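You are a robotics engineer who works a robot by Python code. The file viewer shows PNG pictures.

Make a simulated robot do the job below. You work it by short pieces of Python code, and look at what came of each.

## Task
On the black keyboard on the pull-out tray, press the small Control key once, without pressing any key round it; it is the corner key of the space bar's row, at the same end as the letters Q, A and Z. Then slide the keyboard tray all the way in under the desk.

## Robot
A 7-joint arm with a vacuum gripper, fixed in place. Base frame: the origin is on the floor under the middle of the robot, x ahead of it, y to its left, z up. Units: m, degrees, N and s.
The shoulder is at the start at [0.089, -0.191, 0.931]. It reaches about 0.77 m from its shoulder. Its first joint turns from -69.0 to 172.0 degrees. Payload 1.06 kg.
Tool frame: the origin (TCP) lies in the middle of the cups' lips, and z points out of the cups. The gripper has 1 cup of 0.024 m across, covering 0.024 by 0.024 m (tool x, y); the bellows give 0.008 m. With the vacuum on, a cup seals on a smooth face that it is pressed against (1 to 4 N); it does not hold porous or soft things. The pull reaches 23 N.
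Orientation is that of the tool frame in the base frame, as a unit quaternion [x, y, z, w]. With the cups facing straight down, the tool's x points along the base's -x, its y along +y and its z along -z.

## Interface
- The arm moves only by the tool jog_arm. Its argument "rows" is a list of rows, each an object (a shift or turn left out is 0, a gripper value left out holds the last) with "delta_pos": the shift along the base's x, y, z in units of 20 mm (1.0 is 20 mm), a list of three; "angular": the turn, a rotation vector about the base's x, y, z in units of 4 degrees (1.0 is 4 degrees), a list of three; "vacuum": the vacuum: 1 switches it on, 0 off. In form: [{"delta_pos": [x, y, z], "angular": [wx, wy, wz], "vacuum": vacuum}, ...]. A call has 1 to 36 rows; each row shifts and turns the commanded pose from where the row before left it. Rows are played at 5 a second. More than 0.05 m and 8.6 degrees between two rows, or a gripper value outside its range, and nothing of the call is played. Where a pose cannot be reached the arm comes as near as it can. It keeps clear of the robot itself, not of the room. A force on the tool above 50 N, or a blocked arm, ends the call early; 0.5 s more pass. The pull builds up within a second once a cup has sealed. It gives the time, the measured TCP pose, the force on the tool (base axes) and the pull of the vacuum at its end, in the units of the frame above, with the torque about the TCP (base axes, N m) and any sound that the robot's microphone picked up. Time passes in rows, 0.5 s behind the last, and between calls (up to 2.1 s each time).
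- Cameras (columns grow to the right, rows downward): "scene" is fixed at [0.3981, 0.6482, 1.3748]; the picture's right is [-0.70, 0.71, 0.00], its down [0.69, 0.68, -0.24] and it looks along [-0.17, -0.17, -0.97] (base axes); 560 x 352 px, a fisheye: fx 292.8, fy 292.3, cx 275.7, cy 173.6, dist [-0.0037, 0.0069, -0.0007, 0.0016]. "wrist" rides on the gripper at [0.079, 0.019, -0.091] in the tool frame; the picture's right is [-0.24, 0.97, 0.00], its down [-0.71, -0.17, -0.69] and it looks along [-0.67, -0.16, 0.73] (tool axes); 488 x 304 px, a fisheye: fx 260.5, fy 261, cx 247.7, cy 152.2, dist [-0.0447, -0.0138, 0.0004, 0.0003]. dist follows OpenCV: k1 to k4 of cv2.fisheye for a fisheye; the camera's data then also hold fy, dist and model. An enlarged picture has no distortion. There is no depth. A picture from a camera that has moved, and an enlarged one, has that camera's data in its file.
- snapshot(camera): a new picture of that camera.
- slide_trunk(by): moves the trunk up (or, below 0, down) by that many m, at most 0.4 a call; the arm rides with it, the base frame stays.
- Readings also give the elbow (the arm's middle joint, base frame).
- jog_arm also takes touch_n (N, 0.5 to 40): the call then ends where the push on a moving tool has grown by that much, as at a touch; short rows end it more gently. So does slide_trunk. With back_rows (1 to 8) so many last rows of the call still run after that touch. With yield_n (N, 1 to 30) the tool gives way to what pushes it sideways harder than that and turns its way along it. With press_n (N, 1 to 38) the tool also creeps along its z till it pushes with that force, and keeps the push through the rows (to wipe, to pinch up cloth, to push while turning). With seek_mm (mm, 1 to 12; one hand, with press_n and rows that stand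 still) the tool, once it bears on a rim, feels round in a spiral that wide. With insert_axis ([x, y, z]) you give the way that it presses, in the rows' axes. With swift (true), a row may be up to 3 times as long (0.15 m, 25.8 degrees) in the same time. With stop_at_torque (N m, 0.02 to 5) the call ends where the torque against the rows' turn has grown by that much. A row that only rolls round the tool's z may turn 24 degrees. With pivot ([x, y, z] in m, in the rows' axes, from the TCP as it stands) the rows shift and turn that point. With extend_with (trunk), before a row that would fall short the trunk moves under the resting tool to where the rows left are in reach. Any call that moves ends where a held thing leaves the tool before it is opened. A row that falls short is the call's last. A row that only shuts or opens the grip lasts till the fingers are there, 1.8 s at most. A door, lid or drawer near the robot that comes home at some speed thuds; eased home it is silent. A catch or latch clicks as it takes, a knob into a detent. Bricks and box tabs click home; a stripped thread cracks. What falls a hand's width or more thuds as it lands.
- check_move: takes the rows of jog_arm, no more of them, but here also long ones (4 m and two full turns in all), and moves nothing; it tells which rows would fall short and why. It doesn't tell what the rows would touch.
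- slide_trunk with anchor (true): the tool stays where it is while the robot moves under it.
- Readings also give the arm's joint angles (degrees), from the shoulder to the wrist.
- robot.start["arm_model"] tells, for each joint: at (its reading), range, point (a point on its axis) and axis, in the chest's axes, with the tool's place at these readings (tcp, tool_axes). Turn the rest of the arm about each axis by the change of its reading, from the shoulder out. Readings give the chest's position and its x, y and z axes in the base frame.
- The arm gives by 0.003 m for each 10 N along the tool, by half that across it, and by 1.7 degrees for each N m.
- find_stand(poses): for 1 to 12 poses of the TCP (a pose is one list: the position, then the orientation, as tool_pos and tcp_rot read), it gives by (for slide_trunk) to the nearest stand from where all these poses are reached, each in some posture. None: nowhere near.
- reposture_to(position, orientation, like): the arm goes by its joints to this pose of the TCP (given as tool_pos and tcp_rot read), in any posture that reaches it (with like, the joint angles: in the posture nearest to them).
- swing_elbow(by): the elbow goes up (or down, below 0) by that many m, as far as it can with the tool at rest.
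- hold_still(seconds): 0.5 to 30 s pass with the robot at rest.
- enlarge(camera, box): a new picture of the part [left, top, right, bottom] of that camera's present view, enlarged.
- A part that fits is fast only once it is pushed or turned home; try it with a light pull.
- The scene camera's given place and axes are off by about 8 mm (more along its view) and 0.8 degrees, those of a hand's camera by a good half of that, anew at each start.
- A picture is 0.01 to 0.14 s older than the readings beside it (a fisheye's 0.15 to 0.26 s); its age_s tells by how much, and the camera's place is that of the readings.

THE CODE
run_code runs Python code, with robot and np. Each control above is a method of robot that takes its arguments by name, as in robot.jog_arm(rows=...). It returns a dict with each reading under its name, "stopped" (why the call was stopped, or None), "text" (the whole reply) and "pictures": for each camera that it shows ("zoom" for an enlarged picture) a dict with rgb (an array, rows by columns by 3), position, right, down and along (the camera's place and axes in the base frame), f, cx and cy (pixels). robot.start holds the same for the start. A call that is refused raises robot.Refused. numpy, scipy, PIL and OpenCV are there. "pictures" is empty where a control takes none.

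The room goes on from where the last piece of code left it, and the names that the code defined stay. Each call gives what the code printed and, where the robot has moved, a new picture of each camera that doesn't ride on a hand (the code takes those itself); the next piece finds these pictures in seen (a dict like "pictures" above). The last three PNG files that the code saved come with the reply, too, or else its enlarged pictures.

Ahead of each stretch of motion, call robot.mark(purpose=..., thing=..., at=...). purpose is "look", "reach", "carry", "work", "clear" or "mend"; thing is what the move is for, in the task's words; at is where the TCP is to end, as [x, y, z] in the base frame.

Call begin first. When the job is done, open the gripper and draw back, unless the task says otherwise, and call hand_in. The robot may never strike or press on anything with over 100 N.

Request:
begin()

```text
The code runs in /workdir/runs/start0.
t: 0.0
tool_pos: [0.3905, -0.0773, 0.9589]
tcp_rot: [0.0, 1.0, 0.0, 0.0]
ft_force: [0.5, 0.1, 0.4]
moment: [-0.01, 0.01, -0.03]
pull: 0.2
joint angles: [143.2, 31.0, -70.2, 97.1, -71.3, 115.2, -107.2]
elbow: [0.3488, -0.3229, 1.0146]
trunk travel left (down, up): [-0.221, 0.272]
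chest position: [0.0738, -0.0006, 0.944]
chest axes: [[0.7959, 0.0, -0.6054], [0.0, 1.0, 0.0], [0.6054, 0.0, 0.7959]]
at 0 s; pictures: scene
```

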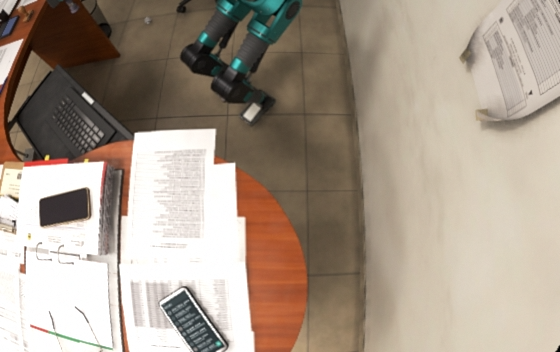

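```python
import json
from PIL import Image
def show(d,ind=0):
    for k,v in d.items():
        if k=='pictures':
            for c,p in v.items():
                print(c,{kk:(vv if kk!='rgb' else vv.shape) for kk,vv in p.items()})
        else: print(k,':',v)
show(robot.start)
w=robot.snapshot(camera='wrist'); show(w)
Image.fromarray(w['pictures']['wrist']['rgb']).resize((976,608),Image.LANCZOS).save('w0.png')
z=robot.enlarge(camera='scene',box=[0,40,160,180]); show(z)
Image.fromarray(z['pictures']['zoom']['rgb']).save('z0.png')
s=robot.snapshot(camera='scene')
Image.fromarray(s['pictures']['scene']['rgb']).resize((1400,880),Image.LANCZOS).save('s0.png')
```

```text
stopped : None
text : t: 0.0
tool_pos: [0.3905, -0.0773, 0.9589]
tcp_rot: [0.0, 1.0, 0.0, 0.0]
ft_force: [0.5, 0.1, 0.4]
moment: [-0.01, 0.01, -0.03]
pull: 0.2
joint angles: [143.2, 31.0, -70.2, 97.1, -71.3, 115.2, -107.2]
elbow: [0.3488, -0.3229, 1.0146]
trunk travel left (down, up): [-0.221, 0.272]
chest position: [0.0738, -0.0006, 0.944]
chest axes: [[0.7959, 0.0, -0.6054], [0.0, 1.0, 0.0], [0.6054, 0.0, 0.7959]]
t : 0.0
tool_pos : [0.3905, -0.0773, 0.9589]
tcp_rot : [0.0, 1.0, 0.0, 0.0]
ft_force : [0.5, 0.1, 0.4]
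moment : [-0.01, 0.01, -0.03]
pull : 0.2
joint angles : [143.2, 31.0, -70.2, 97.1, -71.3, 115.2, -107.2]
elbow : [0.3488, -0.3229, 1.0146]
trunk travel left (down, up) : [-0.221, 0.272]
chest position : [0.0738, -0.0006, 0.944]
chest axes : [[0.7959, 0.0, -0.6054], [0.0, 1.0, 0.0], [0.6054, 0.0, 0.7959]]
scene {'position': array([0.3981, 0.6482, 1.3748]), 'right': array([-0.7017,  0.7125,  0.    ]), 'down': array([ 0.6909,  0.6804, -0.2443]), 'along': array([-0.1741, -0.1714, -0.9697]), 'f': 292.8, 'cx': 275.7, 'cy': 173.6, 'fy': 292.3, 'dist': array([-0.0037,  0.0069, -0.0007,  0.0016]), 'model': 'fisheye', 'age_s': 0.18, 'rgb': (352, 560, 3)}
wrist {'position': array([ 0.3115, -0.0572,  1.0496]), 'right': array([2.374e-01, 9.714e-01, 5.000e-04]), 'down': array([ 0.7077, -0.1734,  0.6849]), 'along': array([ 0.6654, -0.1624, -0.7286]), 'f': 260.5, 'cx': 247.7, 'cy': 152.2, 'fy': 261.0, 'dist': array([-0.0447, -0.0138,  0.0004,  0.0003]), 'model': 'fisheye', 'age_s': 0.181, 'rgb': (304, 488, 3)}
arm_model : {'at': [143.22, 31.01, -70.24, 97.11, -71.3, 115.16, -107.16], 'range': [[-66.0, 170.0], [-23.0, 147.0], [-147.0, 147.0], [2.0, 144.0], [-164.0, 164.0], [-115.0, 115.0], [-172.0, 172.0]], 'point': [[0.02, -0.1244, 0.0], [0.02, -0.1914, 0.0], [0.0664, -0.238, 0.0621], [0.1754, -0.3236, 0.224], [0.1861, -0.2585, 0.2903], [0.1327, -0.0772, 0.3509], [0.166, -0.0772, 0.3071]], 'axis': [[0.0, -1.0, 0.0], [0.8009, 0.0, -0.5988], [0.5132, -0.5152, 0.6864], [-0.858, -0.2897, 0.4241], [-0.0441, 0.8642, 0.5013], [-0.7597, 0.2968, -0.5785], [0.6059, 0.0003, -0.7955]], 'slides': [False, False, False, False, False, False, False], 'tcp': [0.2435, -0.0772, 0.2053], 'tool_axes': [[-0.7955, 0.0018, -0.6059], [0.0012, 1.0, 0.0014], [0.6059, 0.0003, -0.7955]]}
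stopped : None
text : taken
taken : 
wrist {'position': array([ 0.3115, -0.0572,  1.0496]), 'right': array([2.374e-01, 9.714e-01, 5.000e-04]), 'down': array([ 0.7077, -0.1734,  0.6849]), 'along': array([ 0.6654, -0.1624, -0.7286]), 'f': 260.5, 'cx': 247.7, 'cy': 152.2, 'fy': 261.0, 'dist': array([-0.0447, -0.0138,  0.0004,  0.0003]), 'model': 'fisheye', 'age_s': 0.181, 'rgb': (304, 488, 3)}
stopped : None
text : 1.71 times; it has an f, cx and cy of its own
1.71 times; it has an f, cx and cy of its own : 
zoom {'position': array([0.3981, 0.6482, 1.3748]), 'right': array([-0.7017,  0.7125,  0.    ]), 'down': array([ 0.6909,  0.6804, -0.2443]), 'along': array([-0.1741, -0.1714, -0.9697]), 'f': 500.6, 'cx': 768.7, 'cy': 458.5, 'age_s': 0.18, 'rgb': (560, 560, 3)}
at 0 s; pictures: w0.png, z0.png, s0.png
```

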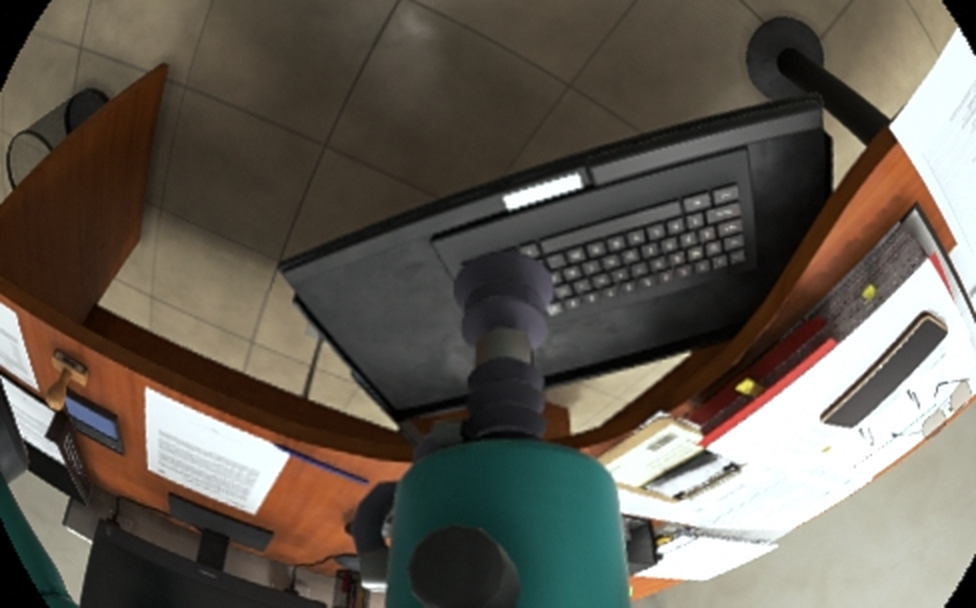

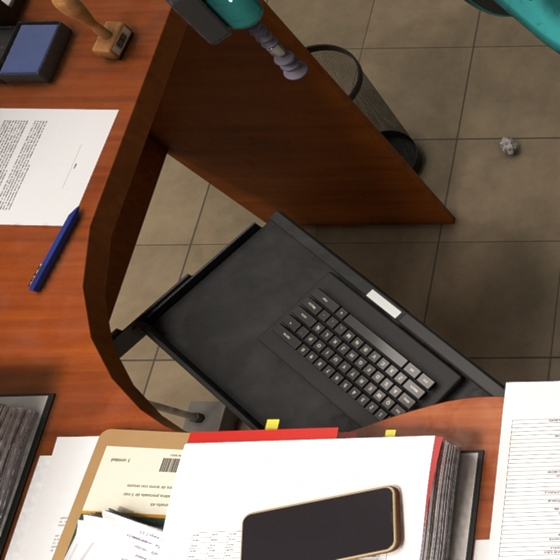

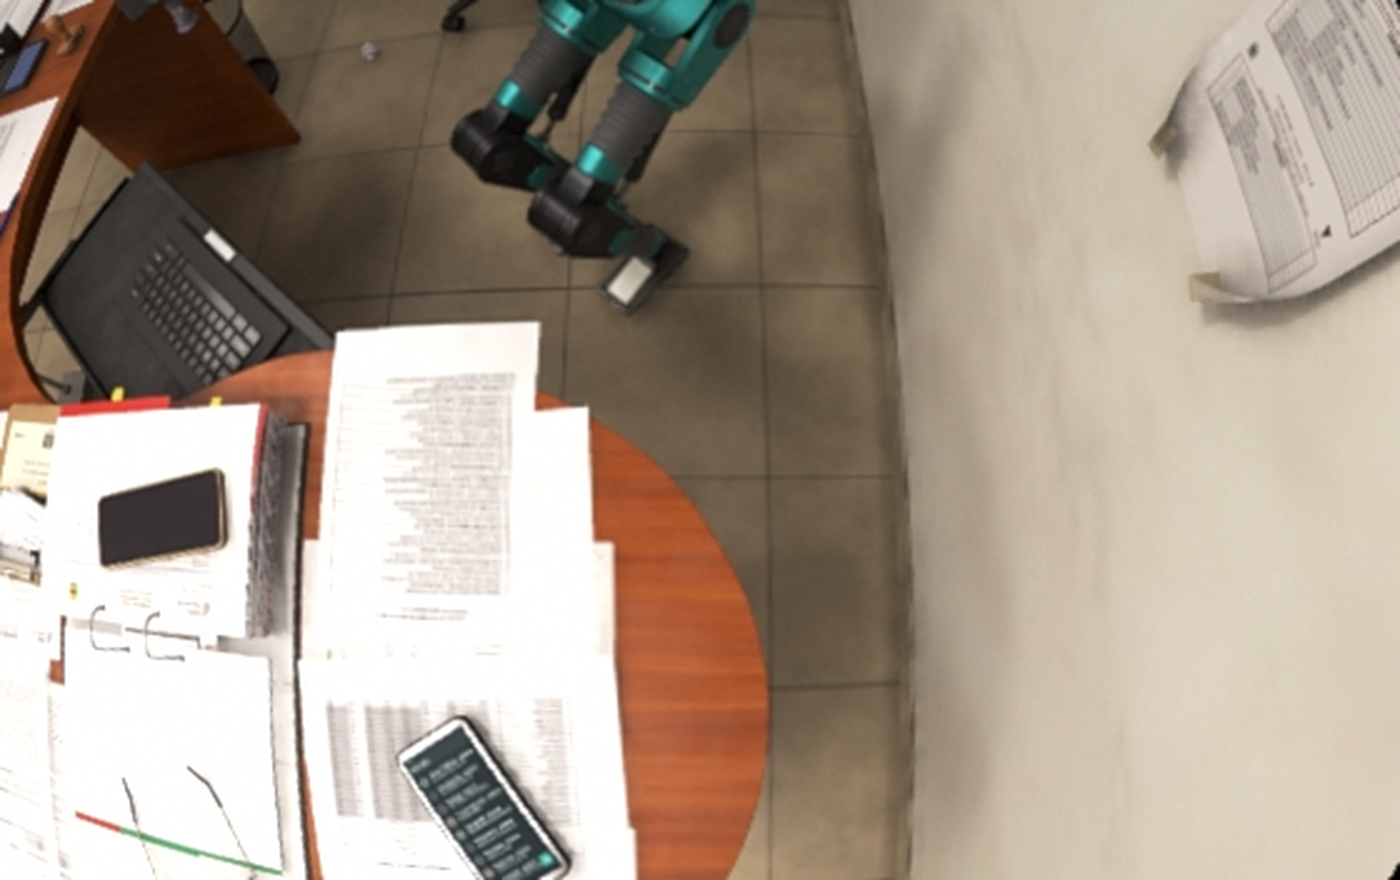

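```python
P={}
def zoom(cam,box,name,scale=None):
    z=robot.enlarge(camera=cam,box=box); p=z['pictures']['zoom']; P[name]=p
    im=Image.fromarray(p['rgb'])
    if scale: im=im.resize((int(im.width*scale),int(im.height*scale)),Image.LANCZOS)
    im.save(name+'.png'); print(name,z['text'],{k:(v if k!='rgb' else v.shape) for k,v in p.items()})
    return p
zoom('scene',[48,90,118,160],'zs1',2)
zoom('wrist',[320,65,400,145],'zw1',2)
zoom('wrist',[130,20,430,230],'zw2',2)
```

```text
zs1 4.52 times; it has an f, cx and cy of its own {'position': array([0.3981, 0.6482, 1.3748]), 'right': array([-0.7017,  0.7125,  0.    ]), 'down': array([ 0.6909,  0.6804, -0.2443]), 'along': array([-0.1741, -0.1714, -0.9697]), 'f': 1322.2, 'cx': 1350.7, 'cy': 562.5, 'age_s': 0.18, 'rgb': (560, 560, 3)}
zw1 4.35 times; it has an f, cx and cy of its own {'position': array([ 0.3115, -0.0572,  1.0496]), 'right': array([2.374e-01, 9.714e-01, 5.000e-04]), 'down': array([ 0.7077, -0.1734,  0.6849]), 'along': array([ 0.6654, -0.1624, -0.7286]), 'f': 1132.2, 'cx': -324.1, 'cy': 492.0, 'age_s': 0.181, 'rgb': (488, 488, 3)}
zw2 1.18 times; it has an f, cx and cy of its own {'position': array([ 0.3115, -0.0572,  1.0496]), 'right': array([2.374e-01, 9.714e-01, 5.000e-04]), 'down': array([ 0.7077, -0.1734,  0.6849]), 'along': array([ 0.6654, -0.1624, -0.7286]), 'f': 307.4, 'cx': 170.8, 'cy': 298.2, 'age_s': 0.181, 'rgb': (488, 488, 3)}
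at 0 s; pictures: zs1.png, zw1.png, zw2.png
```

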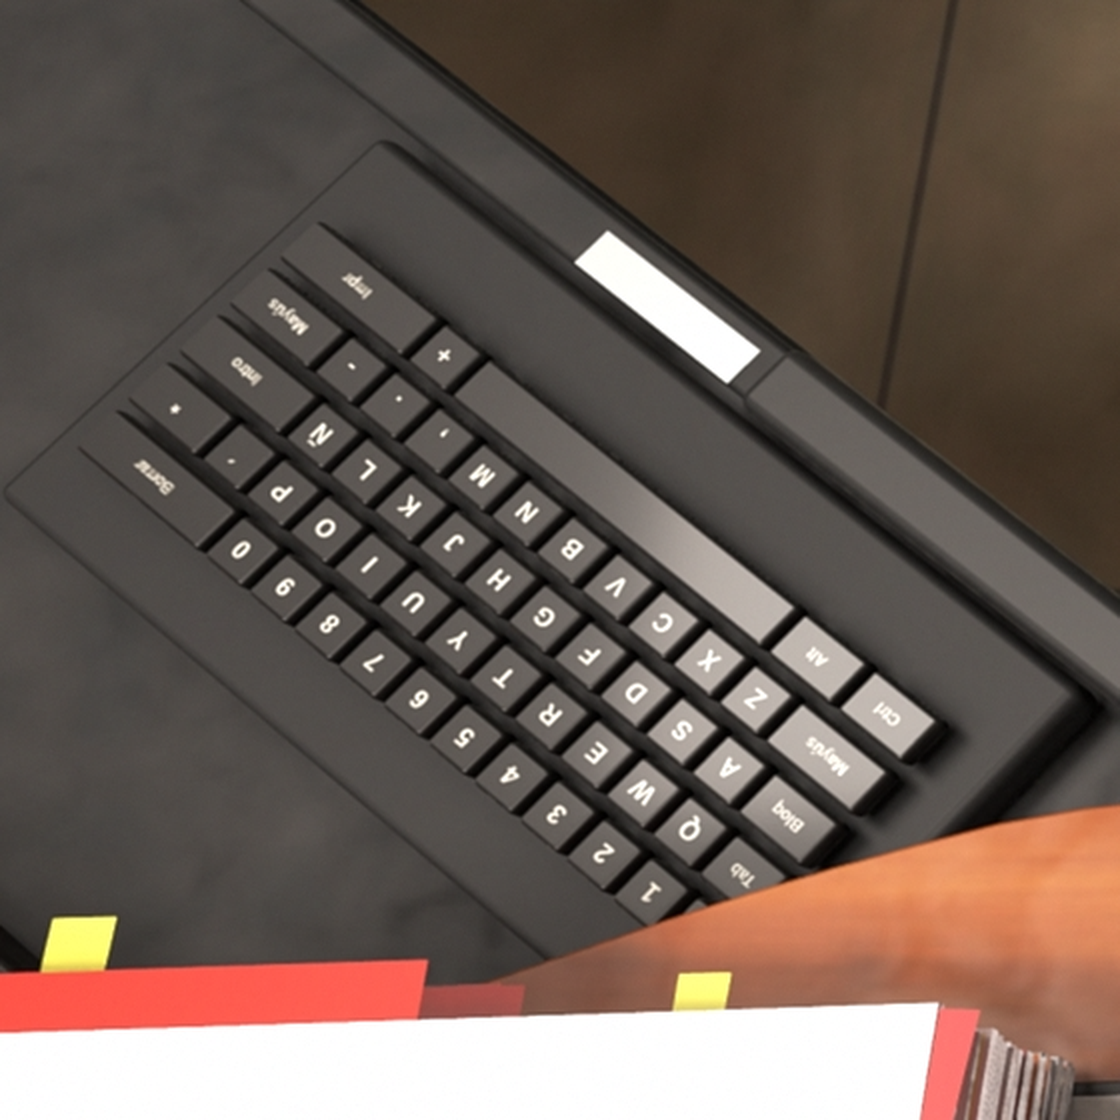

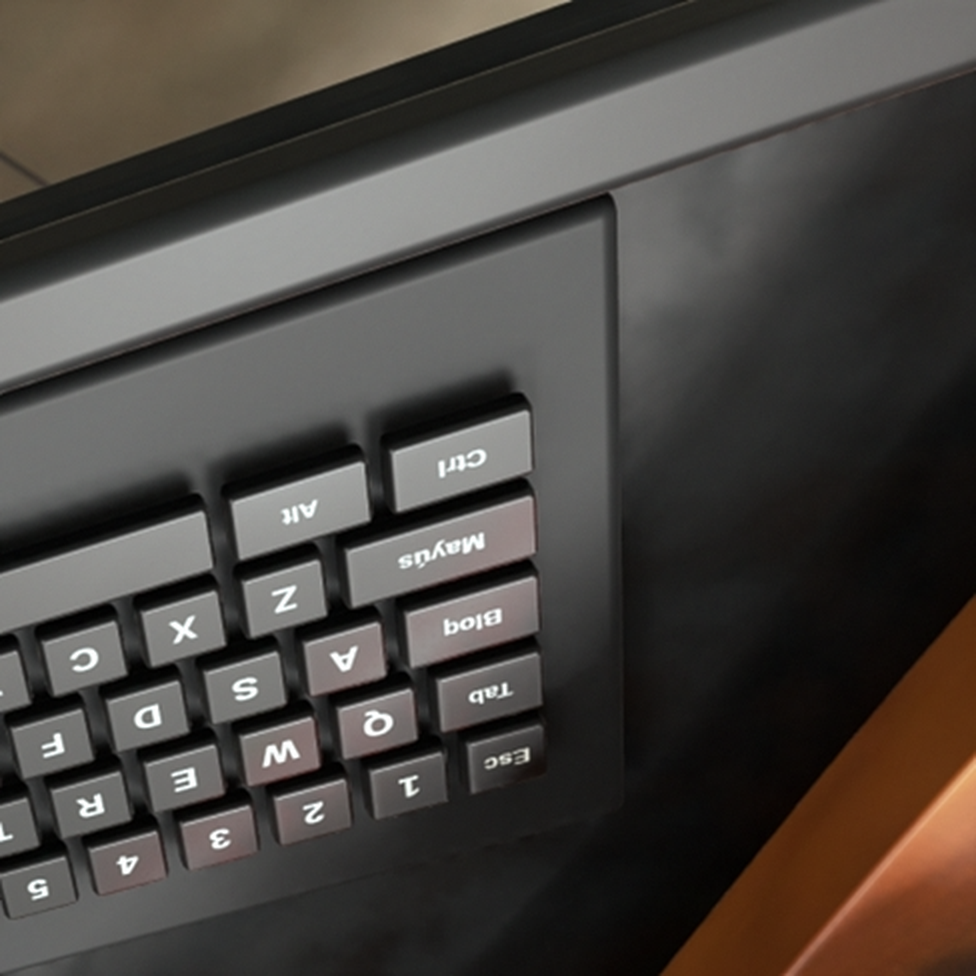

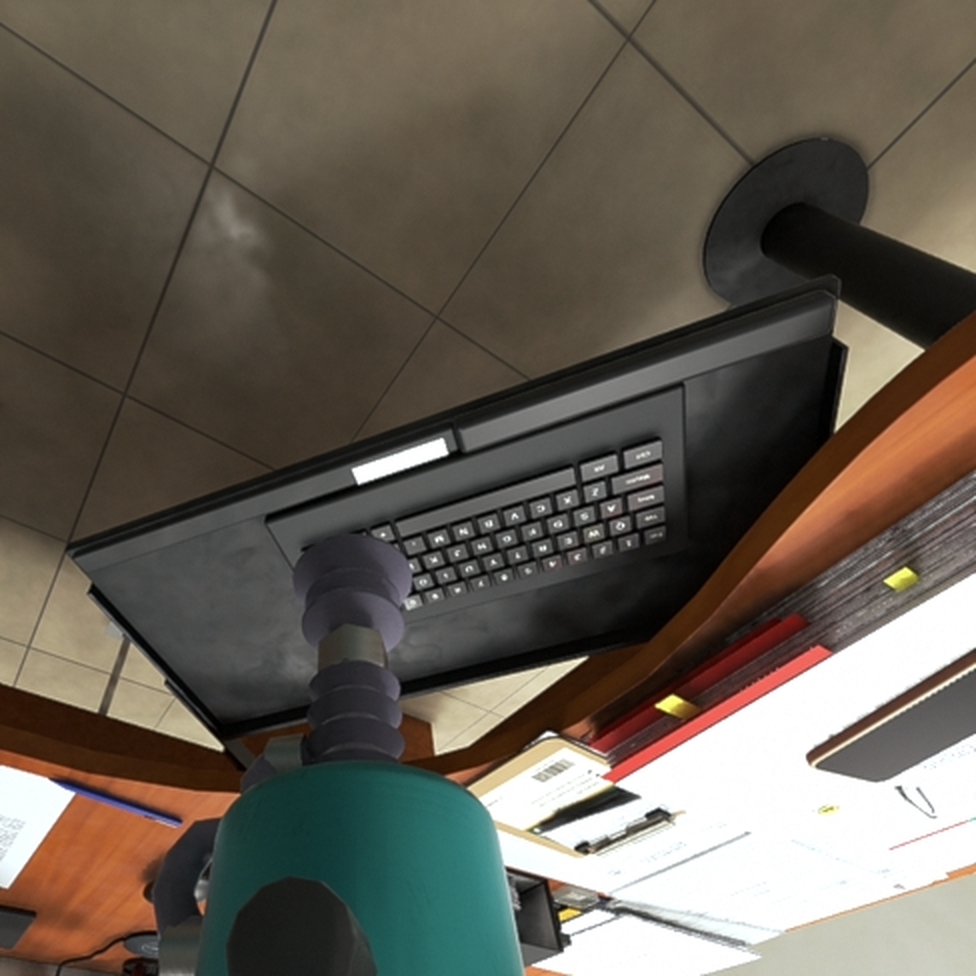

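```python
def ray(p,uv,s=1):
    u=(uv[0]+0.5)/s-0.5; v=(uv[1]+0.5)/s-0.5
    if 'dist' in p and p.get('model')=='fisheye':
        import cv2
        K=np.array([[p['f'],0,p['cx']],[0,p['fy'],p['cy']],[0,0,1]])
        xy=cv2.fisheye.undistortPoints(np.array([[[u,v]]],float),K,np.array(p['dist']))[0,0]
    else: xy=[(u-p['cx'])/p['f'],(v-p['cy'])/p['f']]
    d=xy[0]*np.array(p['right'])+xy[1]*np.array(p['down'])+np.array(p['along'])
    return np.array(p['position']),d/np.linalg.norm(d)
def tri(*rays):
    A=np.zeros((3,3));b=np.zeros(3)
    for o,d in rays:
        M=np.eye(3)-np.outer(d,d);A+=M;b+=M@o
    x=np.linalg.solve(A,b)
    e=[np.linalg.norm(np.cross(x-o,d)) for o,d in rays]
    return x,e
def onz(r,z):
    o,d=r; return o+d*(z-o[2])/d[2]
np.set_printoptions(precision=4,suppress=True)
S1=dict(Ctrl=(886,714),Alt=(817,657),Z=(755,698),A=(730,767),Q=(689,828),k1=(651,891),X=(708,660),C=(661,622),k5=(464,737),k4=(509,775),May=(828,756),E=(594,752),W=(642,791),S=(682,730),D=(635,692))
W1=dict(Ctrl=(462,463),Alt=(299,512),Z=(285,599),A=(344,659),Q=(378,723),k1=(409,785),X=(184,629),C=(84,659),k5=(38,888),k4=(127,864),May=(441,550),E=(184,779),W=(280,752),S=(244,688),D=(148,717))
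for k in S1:
    print(k,*tri(ray(P['zs1'],S1[k],2),ray(P['zw1'],W1[k],2)))
print('label')
for a,b in [((608,231),(352,468)),((575,262),(358,484)),((728,382),(448,453)),((760,351),(444,437))]:
    print(*tri(ray(P['zs1'],a,2),ray(P['zw2'],b,2)))
zoom('scene',[0,55,80,135],'zs2',2)
zoom('wrist',[125,110,225,230],'zw3',2)
zoom('wrist',[360,25,440,105],'zw4',2)
```

```text
Ctrl [0.5504 0.0849 0.6961] [np.float64(0.00694876610319222), np.float64(0.006948766103192301)]
Alt [0.5536 0.0575 0.6965] [np.float64(0.006914514314505087), np.float64(0.006914514314504935)]
Z [0.5723 0.0556 0.6967] [np.float64(0.0064765405250409745), np.float64(0.0064765405250407785)]
A [0.5892 0.067  0.6961] [np.float64(0.0064657667699948435), np.float64(0.00646576676999498)]
Q [0.607  0.0741 0.696 ] [np.float64(0.0059118816379079685), np.float64(0.005911881637908038)]
k1 [0.6249 0.0812 0.6952] [np.float64(0.005833954662217111), np.float64(0.00583395466221738)]
X [0.5744 0.0375 0.6973] [np.float64(0.006273429734574778), np.float64(0.006273429734574945)]
C [0.5766 0.0193 0.698 ] [np.float64(0.006107703826230357), np.float64(0.006107703826230284)]
k5 [0.6338 0.0089 0.6972] [np.float64(0.005220565431733277), np.float64(0.005220565431733216)]
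k4 [0.6318 0.0267 0.6968] [np.float64(0.0053654156668780425), np.float64(0.00536541566687809)]
May [0.5689 0.0831 0.6953] [np.float64(0.006721062784759833), np.float64(0.006721062784759873)]
E [0.6118 0.0378 0.6969] [np.float64(0.0055876584889965435), np.float64(0.005587658488996531)]
W [0.6096 0.056  0.6962] [np.float64(0.005867127420283511), np.float64(0.005867127420283607)]
S [0.5918 0.0489 0.6963] [np.float64(0.006175684826576909), np.float64(0.006175684826576942)]
D [0.5939 0.031  0.6972] [np.float64(0.006010845237709419), np.float64(0.0060108452377093755)]
label
[ 0.5173 -0.0996  0.6933] [np.float64(0.006443233284604769), np.float64(0.006443233284604649)]
[ 0.53   -0.0983  0.6933] [np.float64(0.006683518147801367), np.float64(0.0066835181478015265)]
[ 0.5223 -0.0367  0.6906] [np.float64(0.006885689585120142), np.float64(0.00688568958512017)]
[ 0.51   -0.0378  0.691 ] [np.float64(0.006878468540942668), np.float64(0.006878468540942833)]
zs2 2.73 times; it has an f, cx and cy of its own {'position': array([0.3981, 0.6482, 1.3748]), 'right': array([-0.7017,  0.7125,  0.    ]), 'down': array([ 0.6909,  0.6804, -0.2443]), 'along': array([-0.1741, -0.1714, -0.9697]), 'f': 798.9, 'cx': 1195.5, 'cy': 600.3, 'age_s': 0.18, 'rgb': (560, 560, 3)}
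zw3 3.61 times; it has an f, cx and cy of its own {'position': array([ 0.3115, -0.0572,  1.0496]), 'right': array([0.2374, 0.9714, 0.0005]), 'down': array([ 0.7077, -0.1734,  0.6849]), 'along': array([ 0.6654, -0.1624, -0.7286]), 'f': 940.0, 'cx': 537.4, 'cy': 167.9, 'age_s': 0.181, 'rgb': (488, 488, 3)}
zw4 2.90 times; it has an f, cx and cy of its own {'position': array([ 0.3115, -0.0572,  1.0496]), 'right': array([0.2374, 0.9714, 0.0005]), 'down': array([ 0.7077, -0.1734,  0.6849]), 'along': array([ 0.6654, -0.1624, -0.7286]), 'f': 754.2, 'cx': -355.7, 'cy': 596.9, 'age_s': 0.181, 'rgb': (488, 488, 3)}
at 0 s; pictures: zs2.png, zw3.png, zw4.png
```

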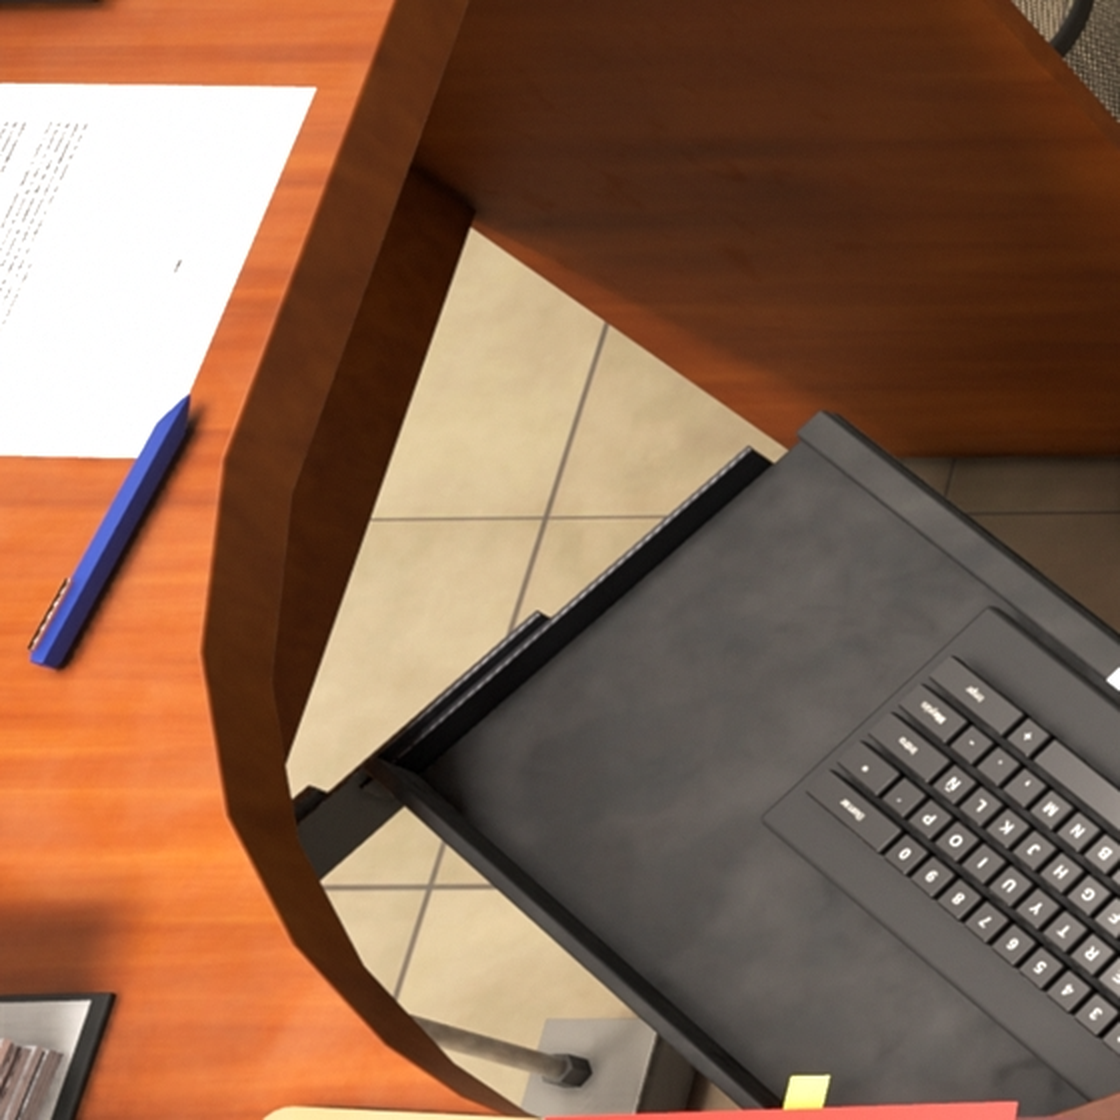

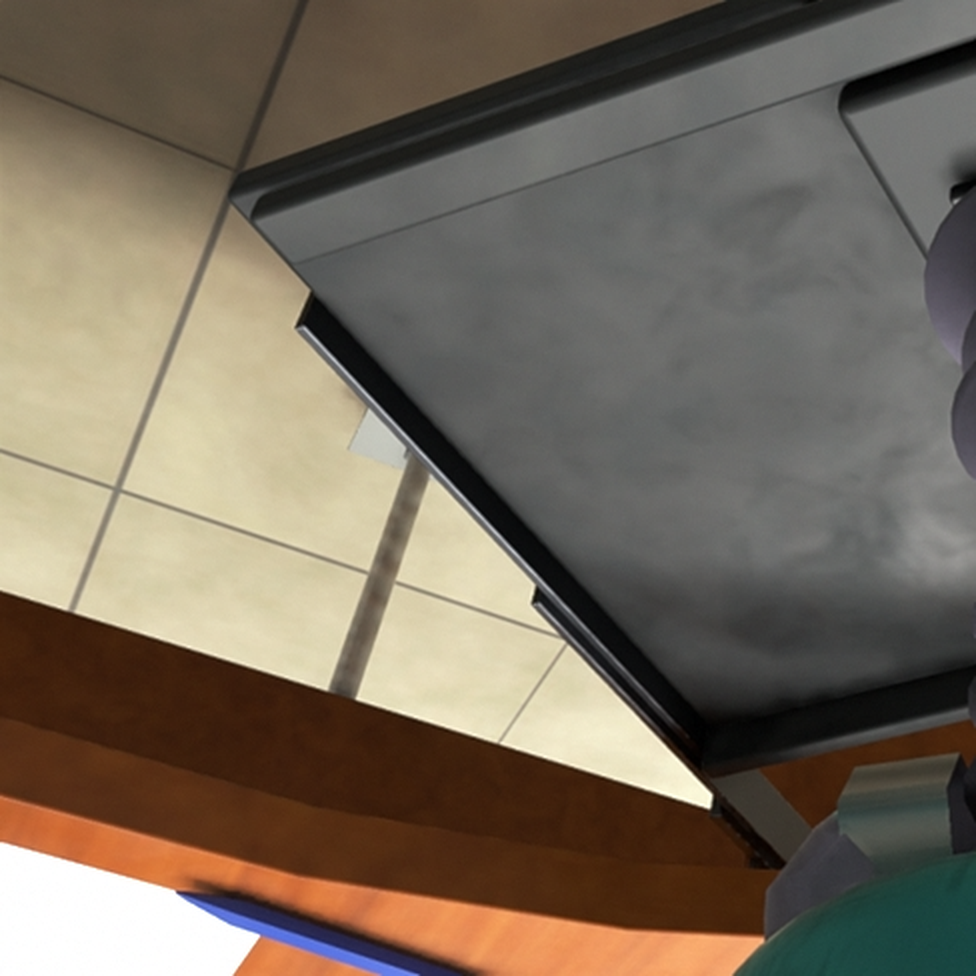

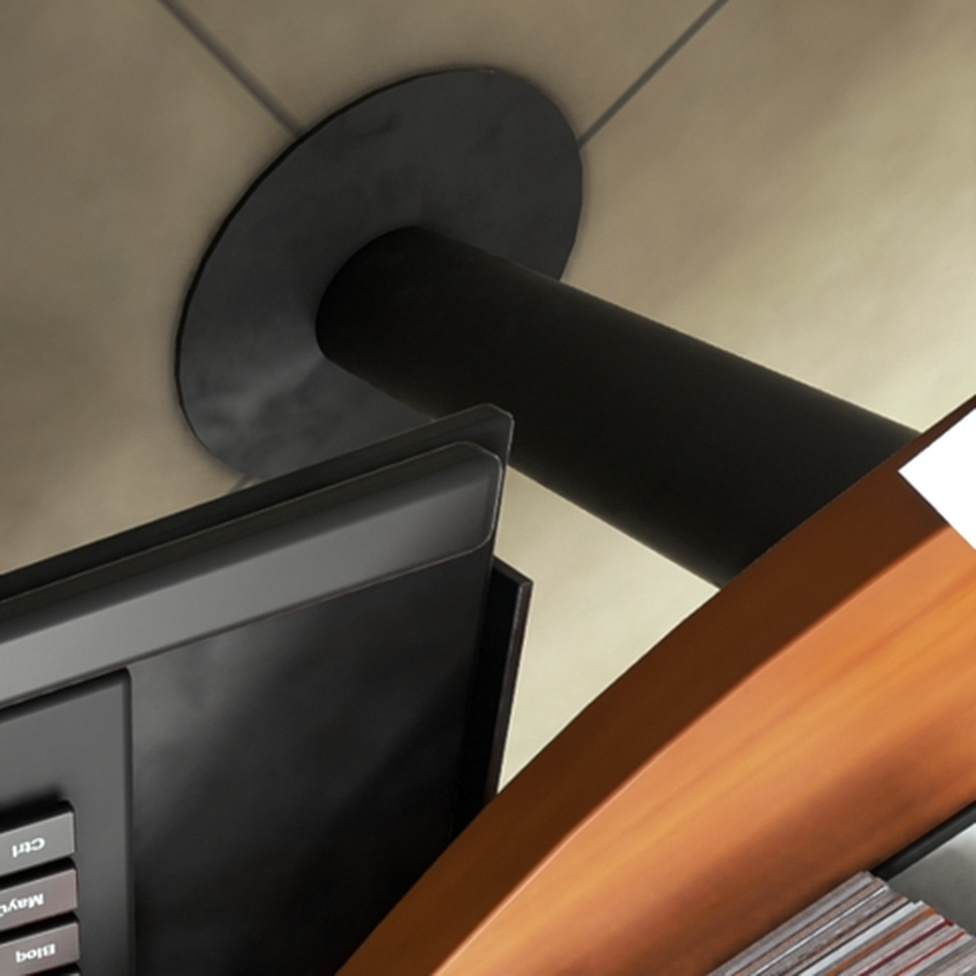

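```python
pairs={'rail_front':((748,447),(298,328)),'rail2_front':((537,612),(534,603)),'kb_corner':((988,607),(841,108)),'pad_back_corner':((799,438),(296,263)),'tray_back_in':((425,775),(700,727)),'pen_tip':((189,396),(177,893)),'front_corner':((838,417),(230,197))}
for k,(a,b) in pairs.items(): print(k,*tri(ray(P['zs2'],a,2),ray(P['zw3'],b,2)))
for uv in [(395,0),(224,460),(201,655),(228,812),(295,945),(385,1045),(470,1105)]:
    print('desk edge',onz(ray(P['zs2'],uv,2),0.78),onz(ray(P['zs2'],uv,2),0.80))
for uv in [(500,980),(700,910),(980,825),(1119,803)]:
    print('desk edge L',onz(ray(P['zs1'],uv,2),0.78),onz(ray(P['zs1'],uv,2),0.80))
for uv in [(513,415),(490,404),(500,458),(470,442),(490,540),(532,582)]:
    print(onz(ray(P['zw4'],uv,2),0.68))
zoom('wrist',[240,70,320,120],'zw5',2)
zoom('scene',[45,55,75,85],'zs3',2)
zoom('wrist',[210,110,300,200],'zw6',2)
```

```text
rail_front [ 0.5749 -0.3207  0.7029] [np.float64(0.003498865802387053), np.float64(0.003498865802387032)]
rail2_front [ 0.6957 -0.314   0.6994] [np.float64(0.0019369052980583365), np.float64(0.001936905298058207)]
kb_corner [ 0.5455 -0.1687  0.6958] [np.float64(0.005038457062287808), np.float64(0.0050384570622879835)]
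pad_back_corner [ 0.5555 -0.3105  0.7013] [np.float64(0.004341191749201269), np.float64(0.004341191749201194)]
tray_back_in [ 0.7889 -0.3013  0.6801] [np.float64(0.003253626164539571), np.float64(0.0032536261645395295)]
pen_tip [ 0.7146 -0.4162  0.7719] [np.float64(0.0006747443932958032), np.float64(0.0006747443932959739)]
front_corner [ 0.5377 -0.3207  0.6927] [np.float64(0.005295483658752393), np.float64(0.005295483658752507)]
desk edge [ 0.5368 -0.5422  0.78  ] [ 0.5322 -0.5022  0.8   ]
desk edge [ 0.7157 -0.3613  0.78  ] [ 0.7051 -0.3274  0.8   ]
desk edge [ 0.7684 -0.2785  0.78  ] [ 0.756  -0.2474  0.8   ]
desk edge [ 0.7953 -0.2025  0.78  ] [ 0.7819 -0.1739  0.8   ]
desk edge [ 0.8045 -0.1286  0.78  ] [ 0.7909 -0.1025  0.8   ]
desk edge [ 0.8003 -0.0641  0.78  ] [ 0.7868 -0.0401  0.8   ]
desk edge [ 0.7894 -0.0177  0.78  ] [0.7762 0.0047 0.8   ]
desk edge L [0.6296 0.1493 0.78  ] [0.6218 0.1661 0.8   ]
desk edge L [0.5865 0.1684 0.78  ] [0.5801 0.1845 0.8   ]
desk edge L [0.5271 0.1982 0.78  ] [0.5228 0.2133 0.8   ]
desk edge L [0.5004 0.2173 0.78  ] [0.497  0.2318 0.8   ]
[0.4797 0.1872 0.68  ]
[0.4759 0.1814 0.68  ]
[0.4891 0.187  0.68  ]
[0.4837 0.1793 0.68  ]
[0.5088 0.1902 0.68  ]
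[0.5222 0.203  0.68  ]
zw5 5.70 times; it has an f, cx and cy of its own {'position': array([ 0.3115, -0.0572,  1.0496]), 'right': array([0.2374, 0.9714, 0.0005]), 'down': array([ 0.7077, -0.1734,  0.6849]), 'along': array([ 0.6654, -0.1624, -0.7286]), 'f': 1485.2, 'cx': 45.5, 'cy': 587.2, 'age_s': 0.181, 'rgb': (488, 488, 3)}
zs3 7.13 times; it has an f, cx and cy of its own {'position': array([0.3981, 0.6482, 1.3748]), 'right': array([-0.7017,  0.7125,  0.    ]), 'down': array([ 0.6909,  0.6804, -0.2443]), 'along': array([-0.1741, -0.1714, -0.9697]), 'f': 2089.0, 'cx': 2302.8, 'cy': 1257.0, 'age_s': 0.18, 'rgb': (560, 560, 3)}
zw6 5.28 times; it has an f, cx and cy of its own {'position': array([ 0.3115, -0.0572,  1.0496]), 'right': array([0.2374, 0.9714, 0.0005]), 'down': array([ 0.7077, -0.1734,  0.6849]), 'along': array([ 0.6654, -0.1624, -0.7286]), 'f': 1376.2, 'cx': 203.3, 'cy': 228.5, 'age_s': 0.181, 'rgb': (488, 488, 3)}
at 0 s; pictures: zw5.png, zs3.png, zw6.png
```

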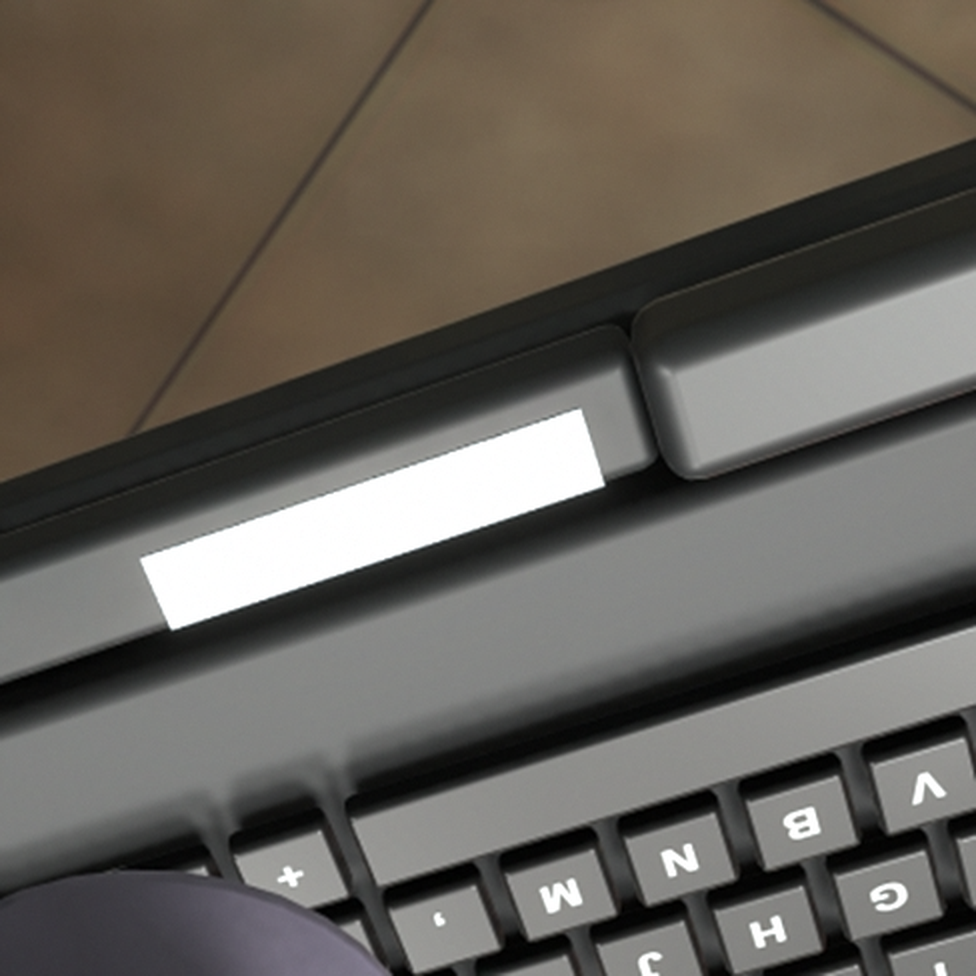

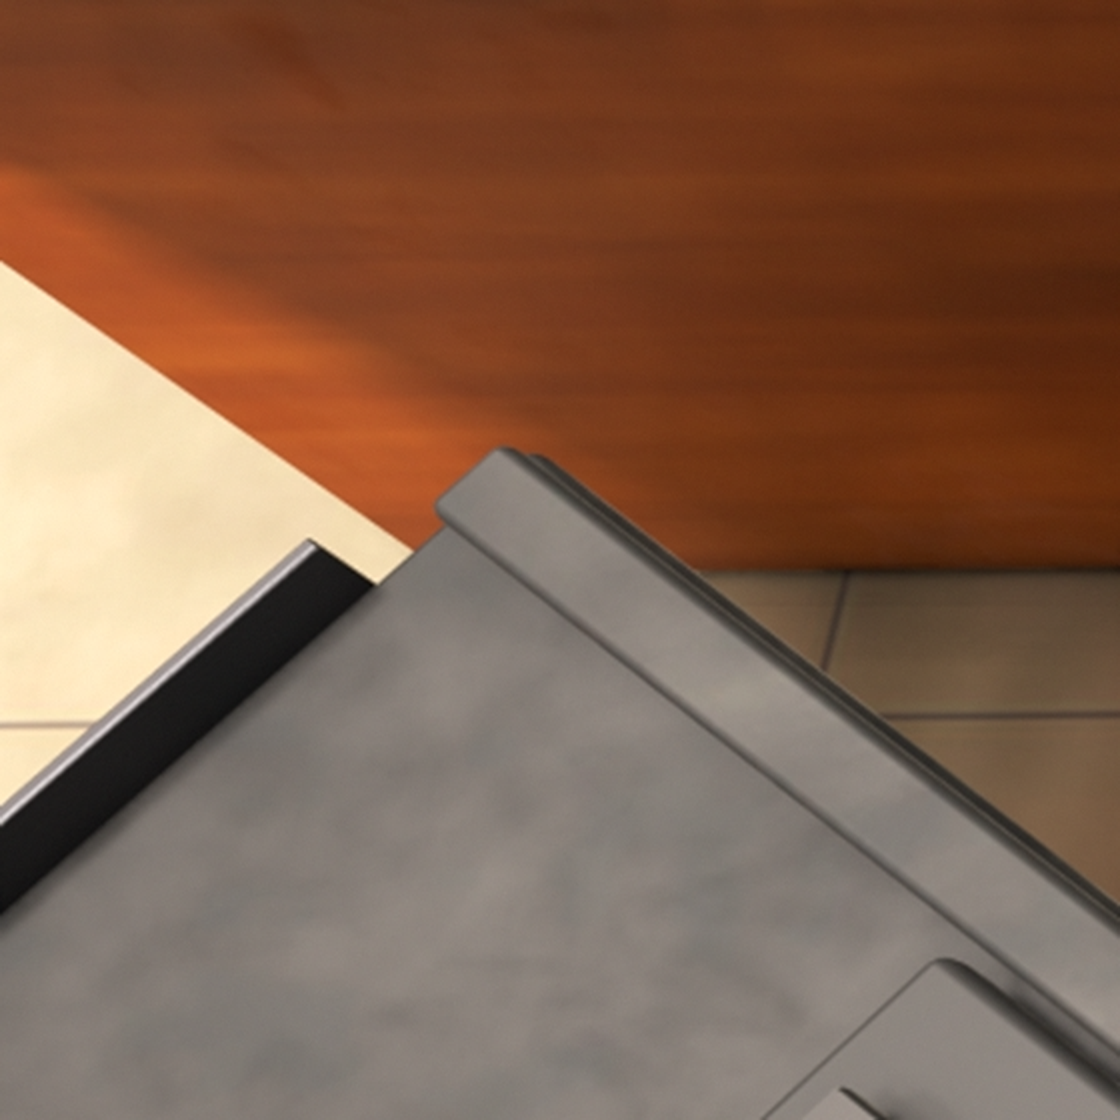

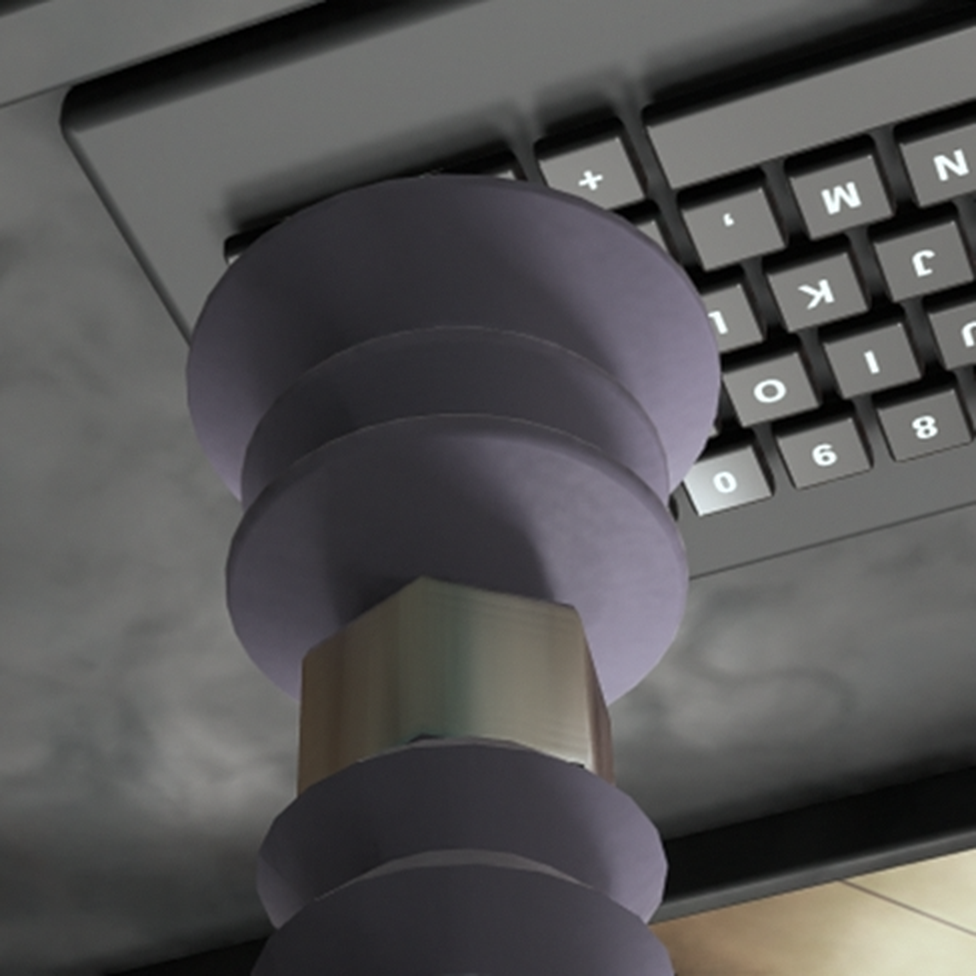

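```python
from scipy.spatial.transform import Rotation as R
R0=R.from_quat([0,1,0,0])
def ori(pitch,yaw): return R.from_euler('z',yaw,degrees=True)*R.from_euler('y',-pitch,degrees=True)*R0
def row(dp,rv=(0,0,0)): return {'delta_pos':[float(x)/0.02 for x in dp],'angular':[float(x)/4 for x in rv]}
def longrows(poses,p0,r0):
    rows=[]
    for p,r in poses:
        p=np.array(p); rows.append(row(p-p0,(r*r0.inv()).as_rotvec(degrees=True))); p0,r0=p,r
    return rows
p0=np.array(robot.start['tool_pos'])
for pitch in (90,70,50):
    poses=[([0.51,0.05,0.82],R0),([0.545,0.09,0.74],R0),([0.545,0.09,0.69],R0),([0.545,0.09,0.73],R0),([0.46,0.0,0.72],ori(pitch/2,3)),([0.47,-0.07,0.675],ori(pitch,7)),([0.65,-0.048,0.675],ori(pitch,7)),([0.76,-0.035,0.675],ori(pitch,7)),([0.82,-0.027,0.675],ori(pitch,7))]
    print(pitch,robot.check_move(rows=longrows(poses,p0,R0))['text'])
    print(robot.find_stand(poses=[list(map(float,p))+list(map(float,r.as_quat())) for p,r in poses])['text'])
zoom('scene',[35,0,100,40],'zs4',2)
zoom('wrist',[150,180,350,304],'zw7',2)
```

```text
90 would fall short: row 6, 7, 8, 9 (row 6: joint 3, 5 at its end (1 is at the shoulder); short by 0.022 m and 11.0 degrees; the last pose is in reach with the trunk moved by -0.15 m; with extend_with the robot looks for a place from which the rows are in reach)
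by: -0.1
70 would fall short: row 7, 9 (row 7: joint 3, 5 at its end (1 is at the shoulder); short by 0.148 m and 1.0 degrees; the last pose is in reach with the trunk moved by -0.15 m; with extend_with the robot looks for a place from which the rows are in reach)
by: -0.1
50 would fall short: row 9 (row 9: joint 4, 7 at its end (1 is at the shoulder); short by 0.045 m and 0.0 degrees; the last pose is in reach with the trunk moved by -0.1 m; with extend_with the robot looks for a place from which the rows are in reach)
by: -0.2
zs4 3.53 times; it has an f, cx and cy of its own {'position': array([0.3981, 0.6482, 1.3748]), 'right': array([-0.7017,  0.7125,  0.    ]), 'down': array([ 0.6909,  0.6804, -0.2443]), 'along': array([-0.1741, -0.1714, -0.9697]), 'f': 1032.5, 'cx': 1331.5, 'cy': 1054.8, 'age_s': 0.18, 'rgb': (560, 560, 3)}
zw7 1.95 times; it has an f, cx and cy of its own {'position': array([ 0.3115, -0.0572,  1.0496]), 'right': array([0.2374, 0.9714, 0.0005]), 'down': array([ 0.7077, -0.1734,  0.6849]), 'along': array([ 0.6654, -0.1624, -0.7286]), 'f': 509.0, 'cx': 237.3, 'cy': 31.0, 'age_s': 0.181, 'rgb': (488, 488, 3)}
at 0 s; pictures: scene, zs4.png, zw7.png
```

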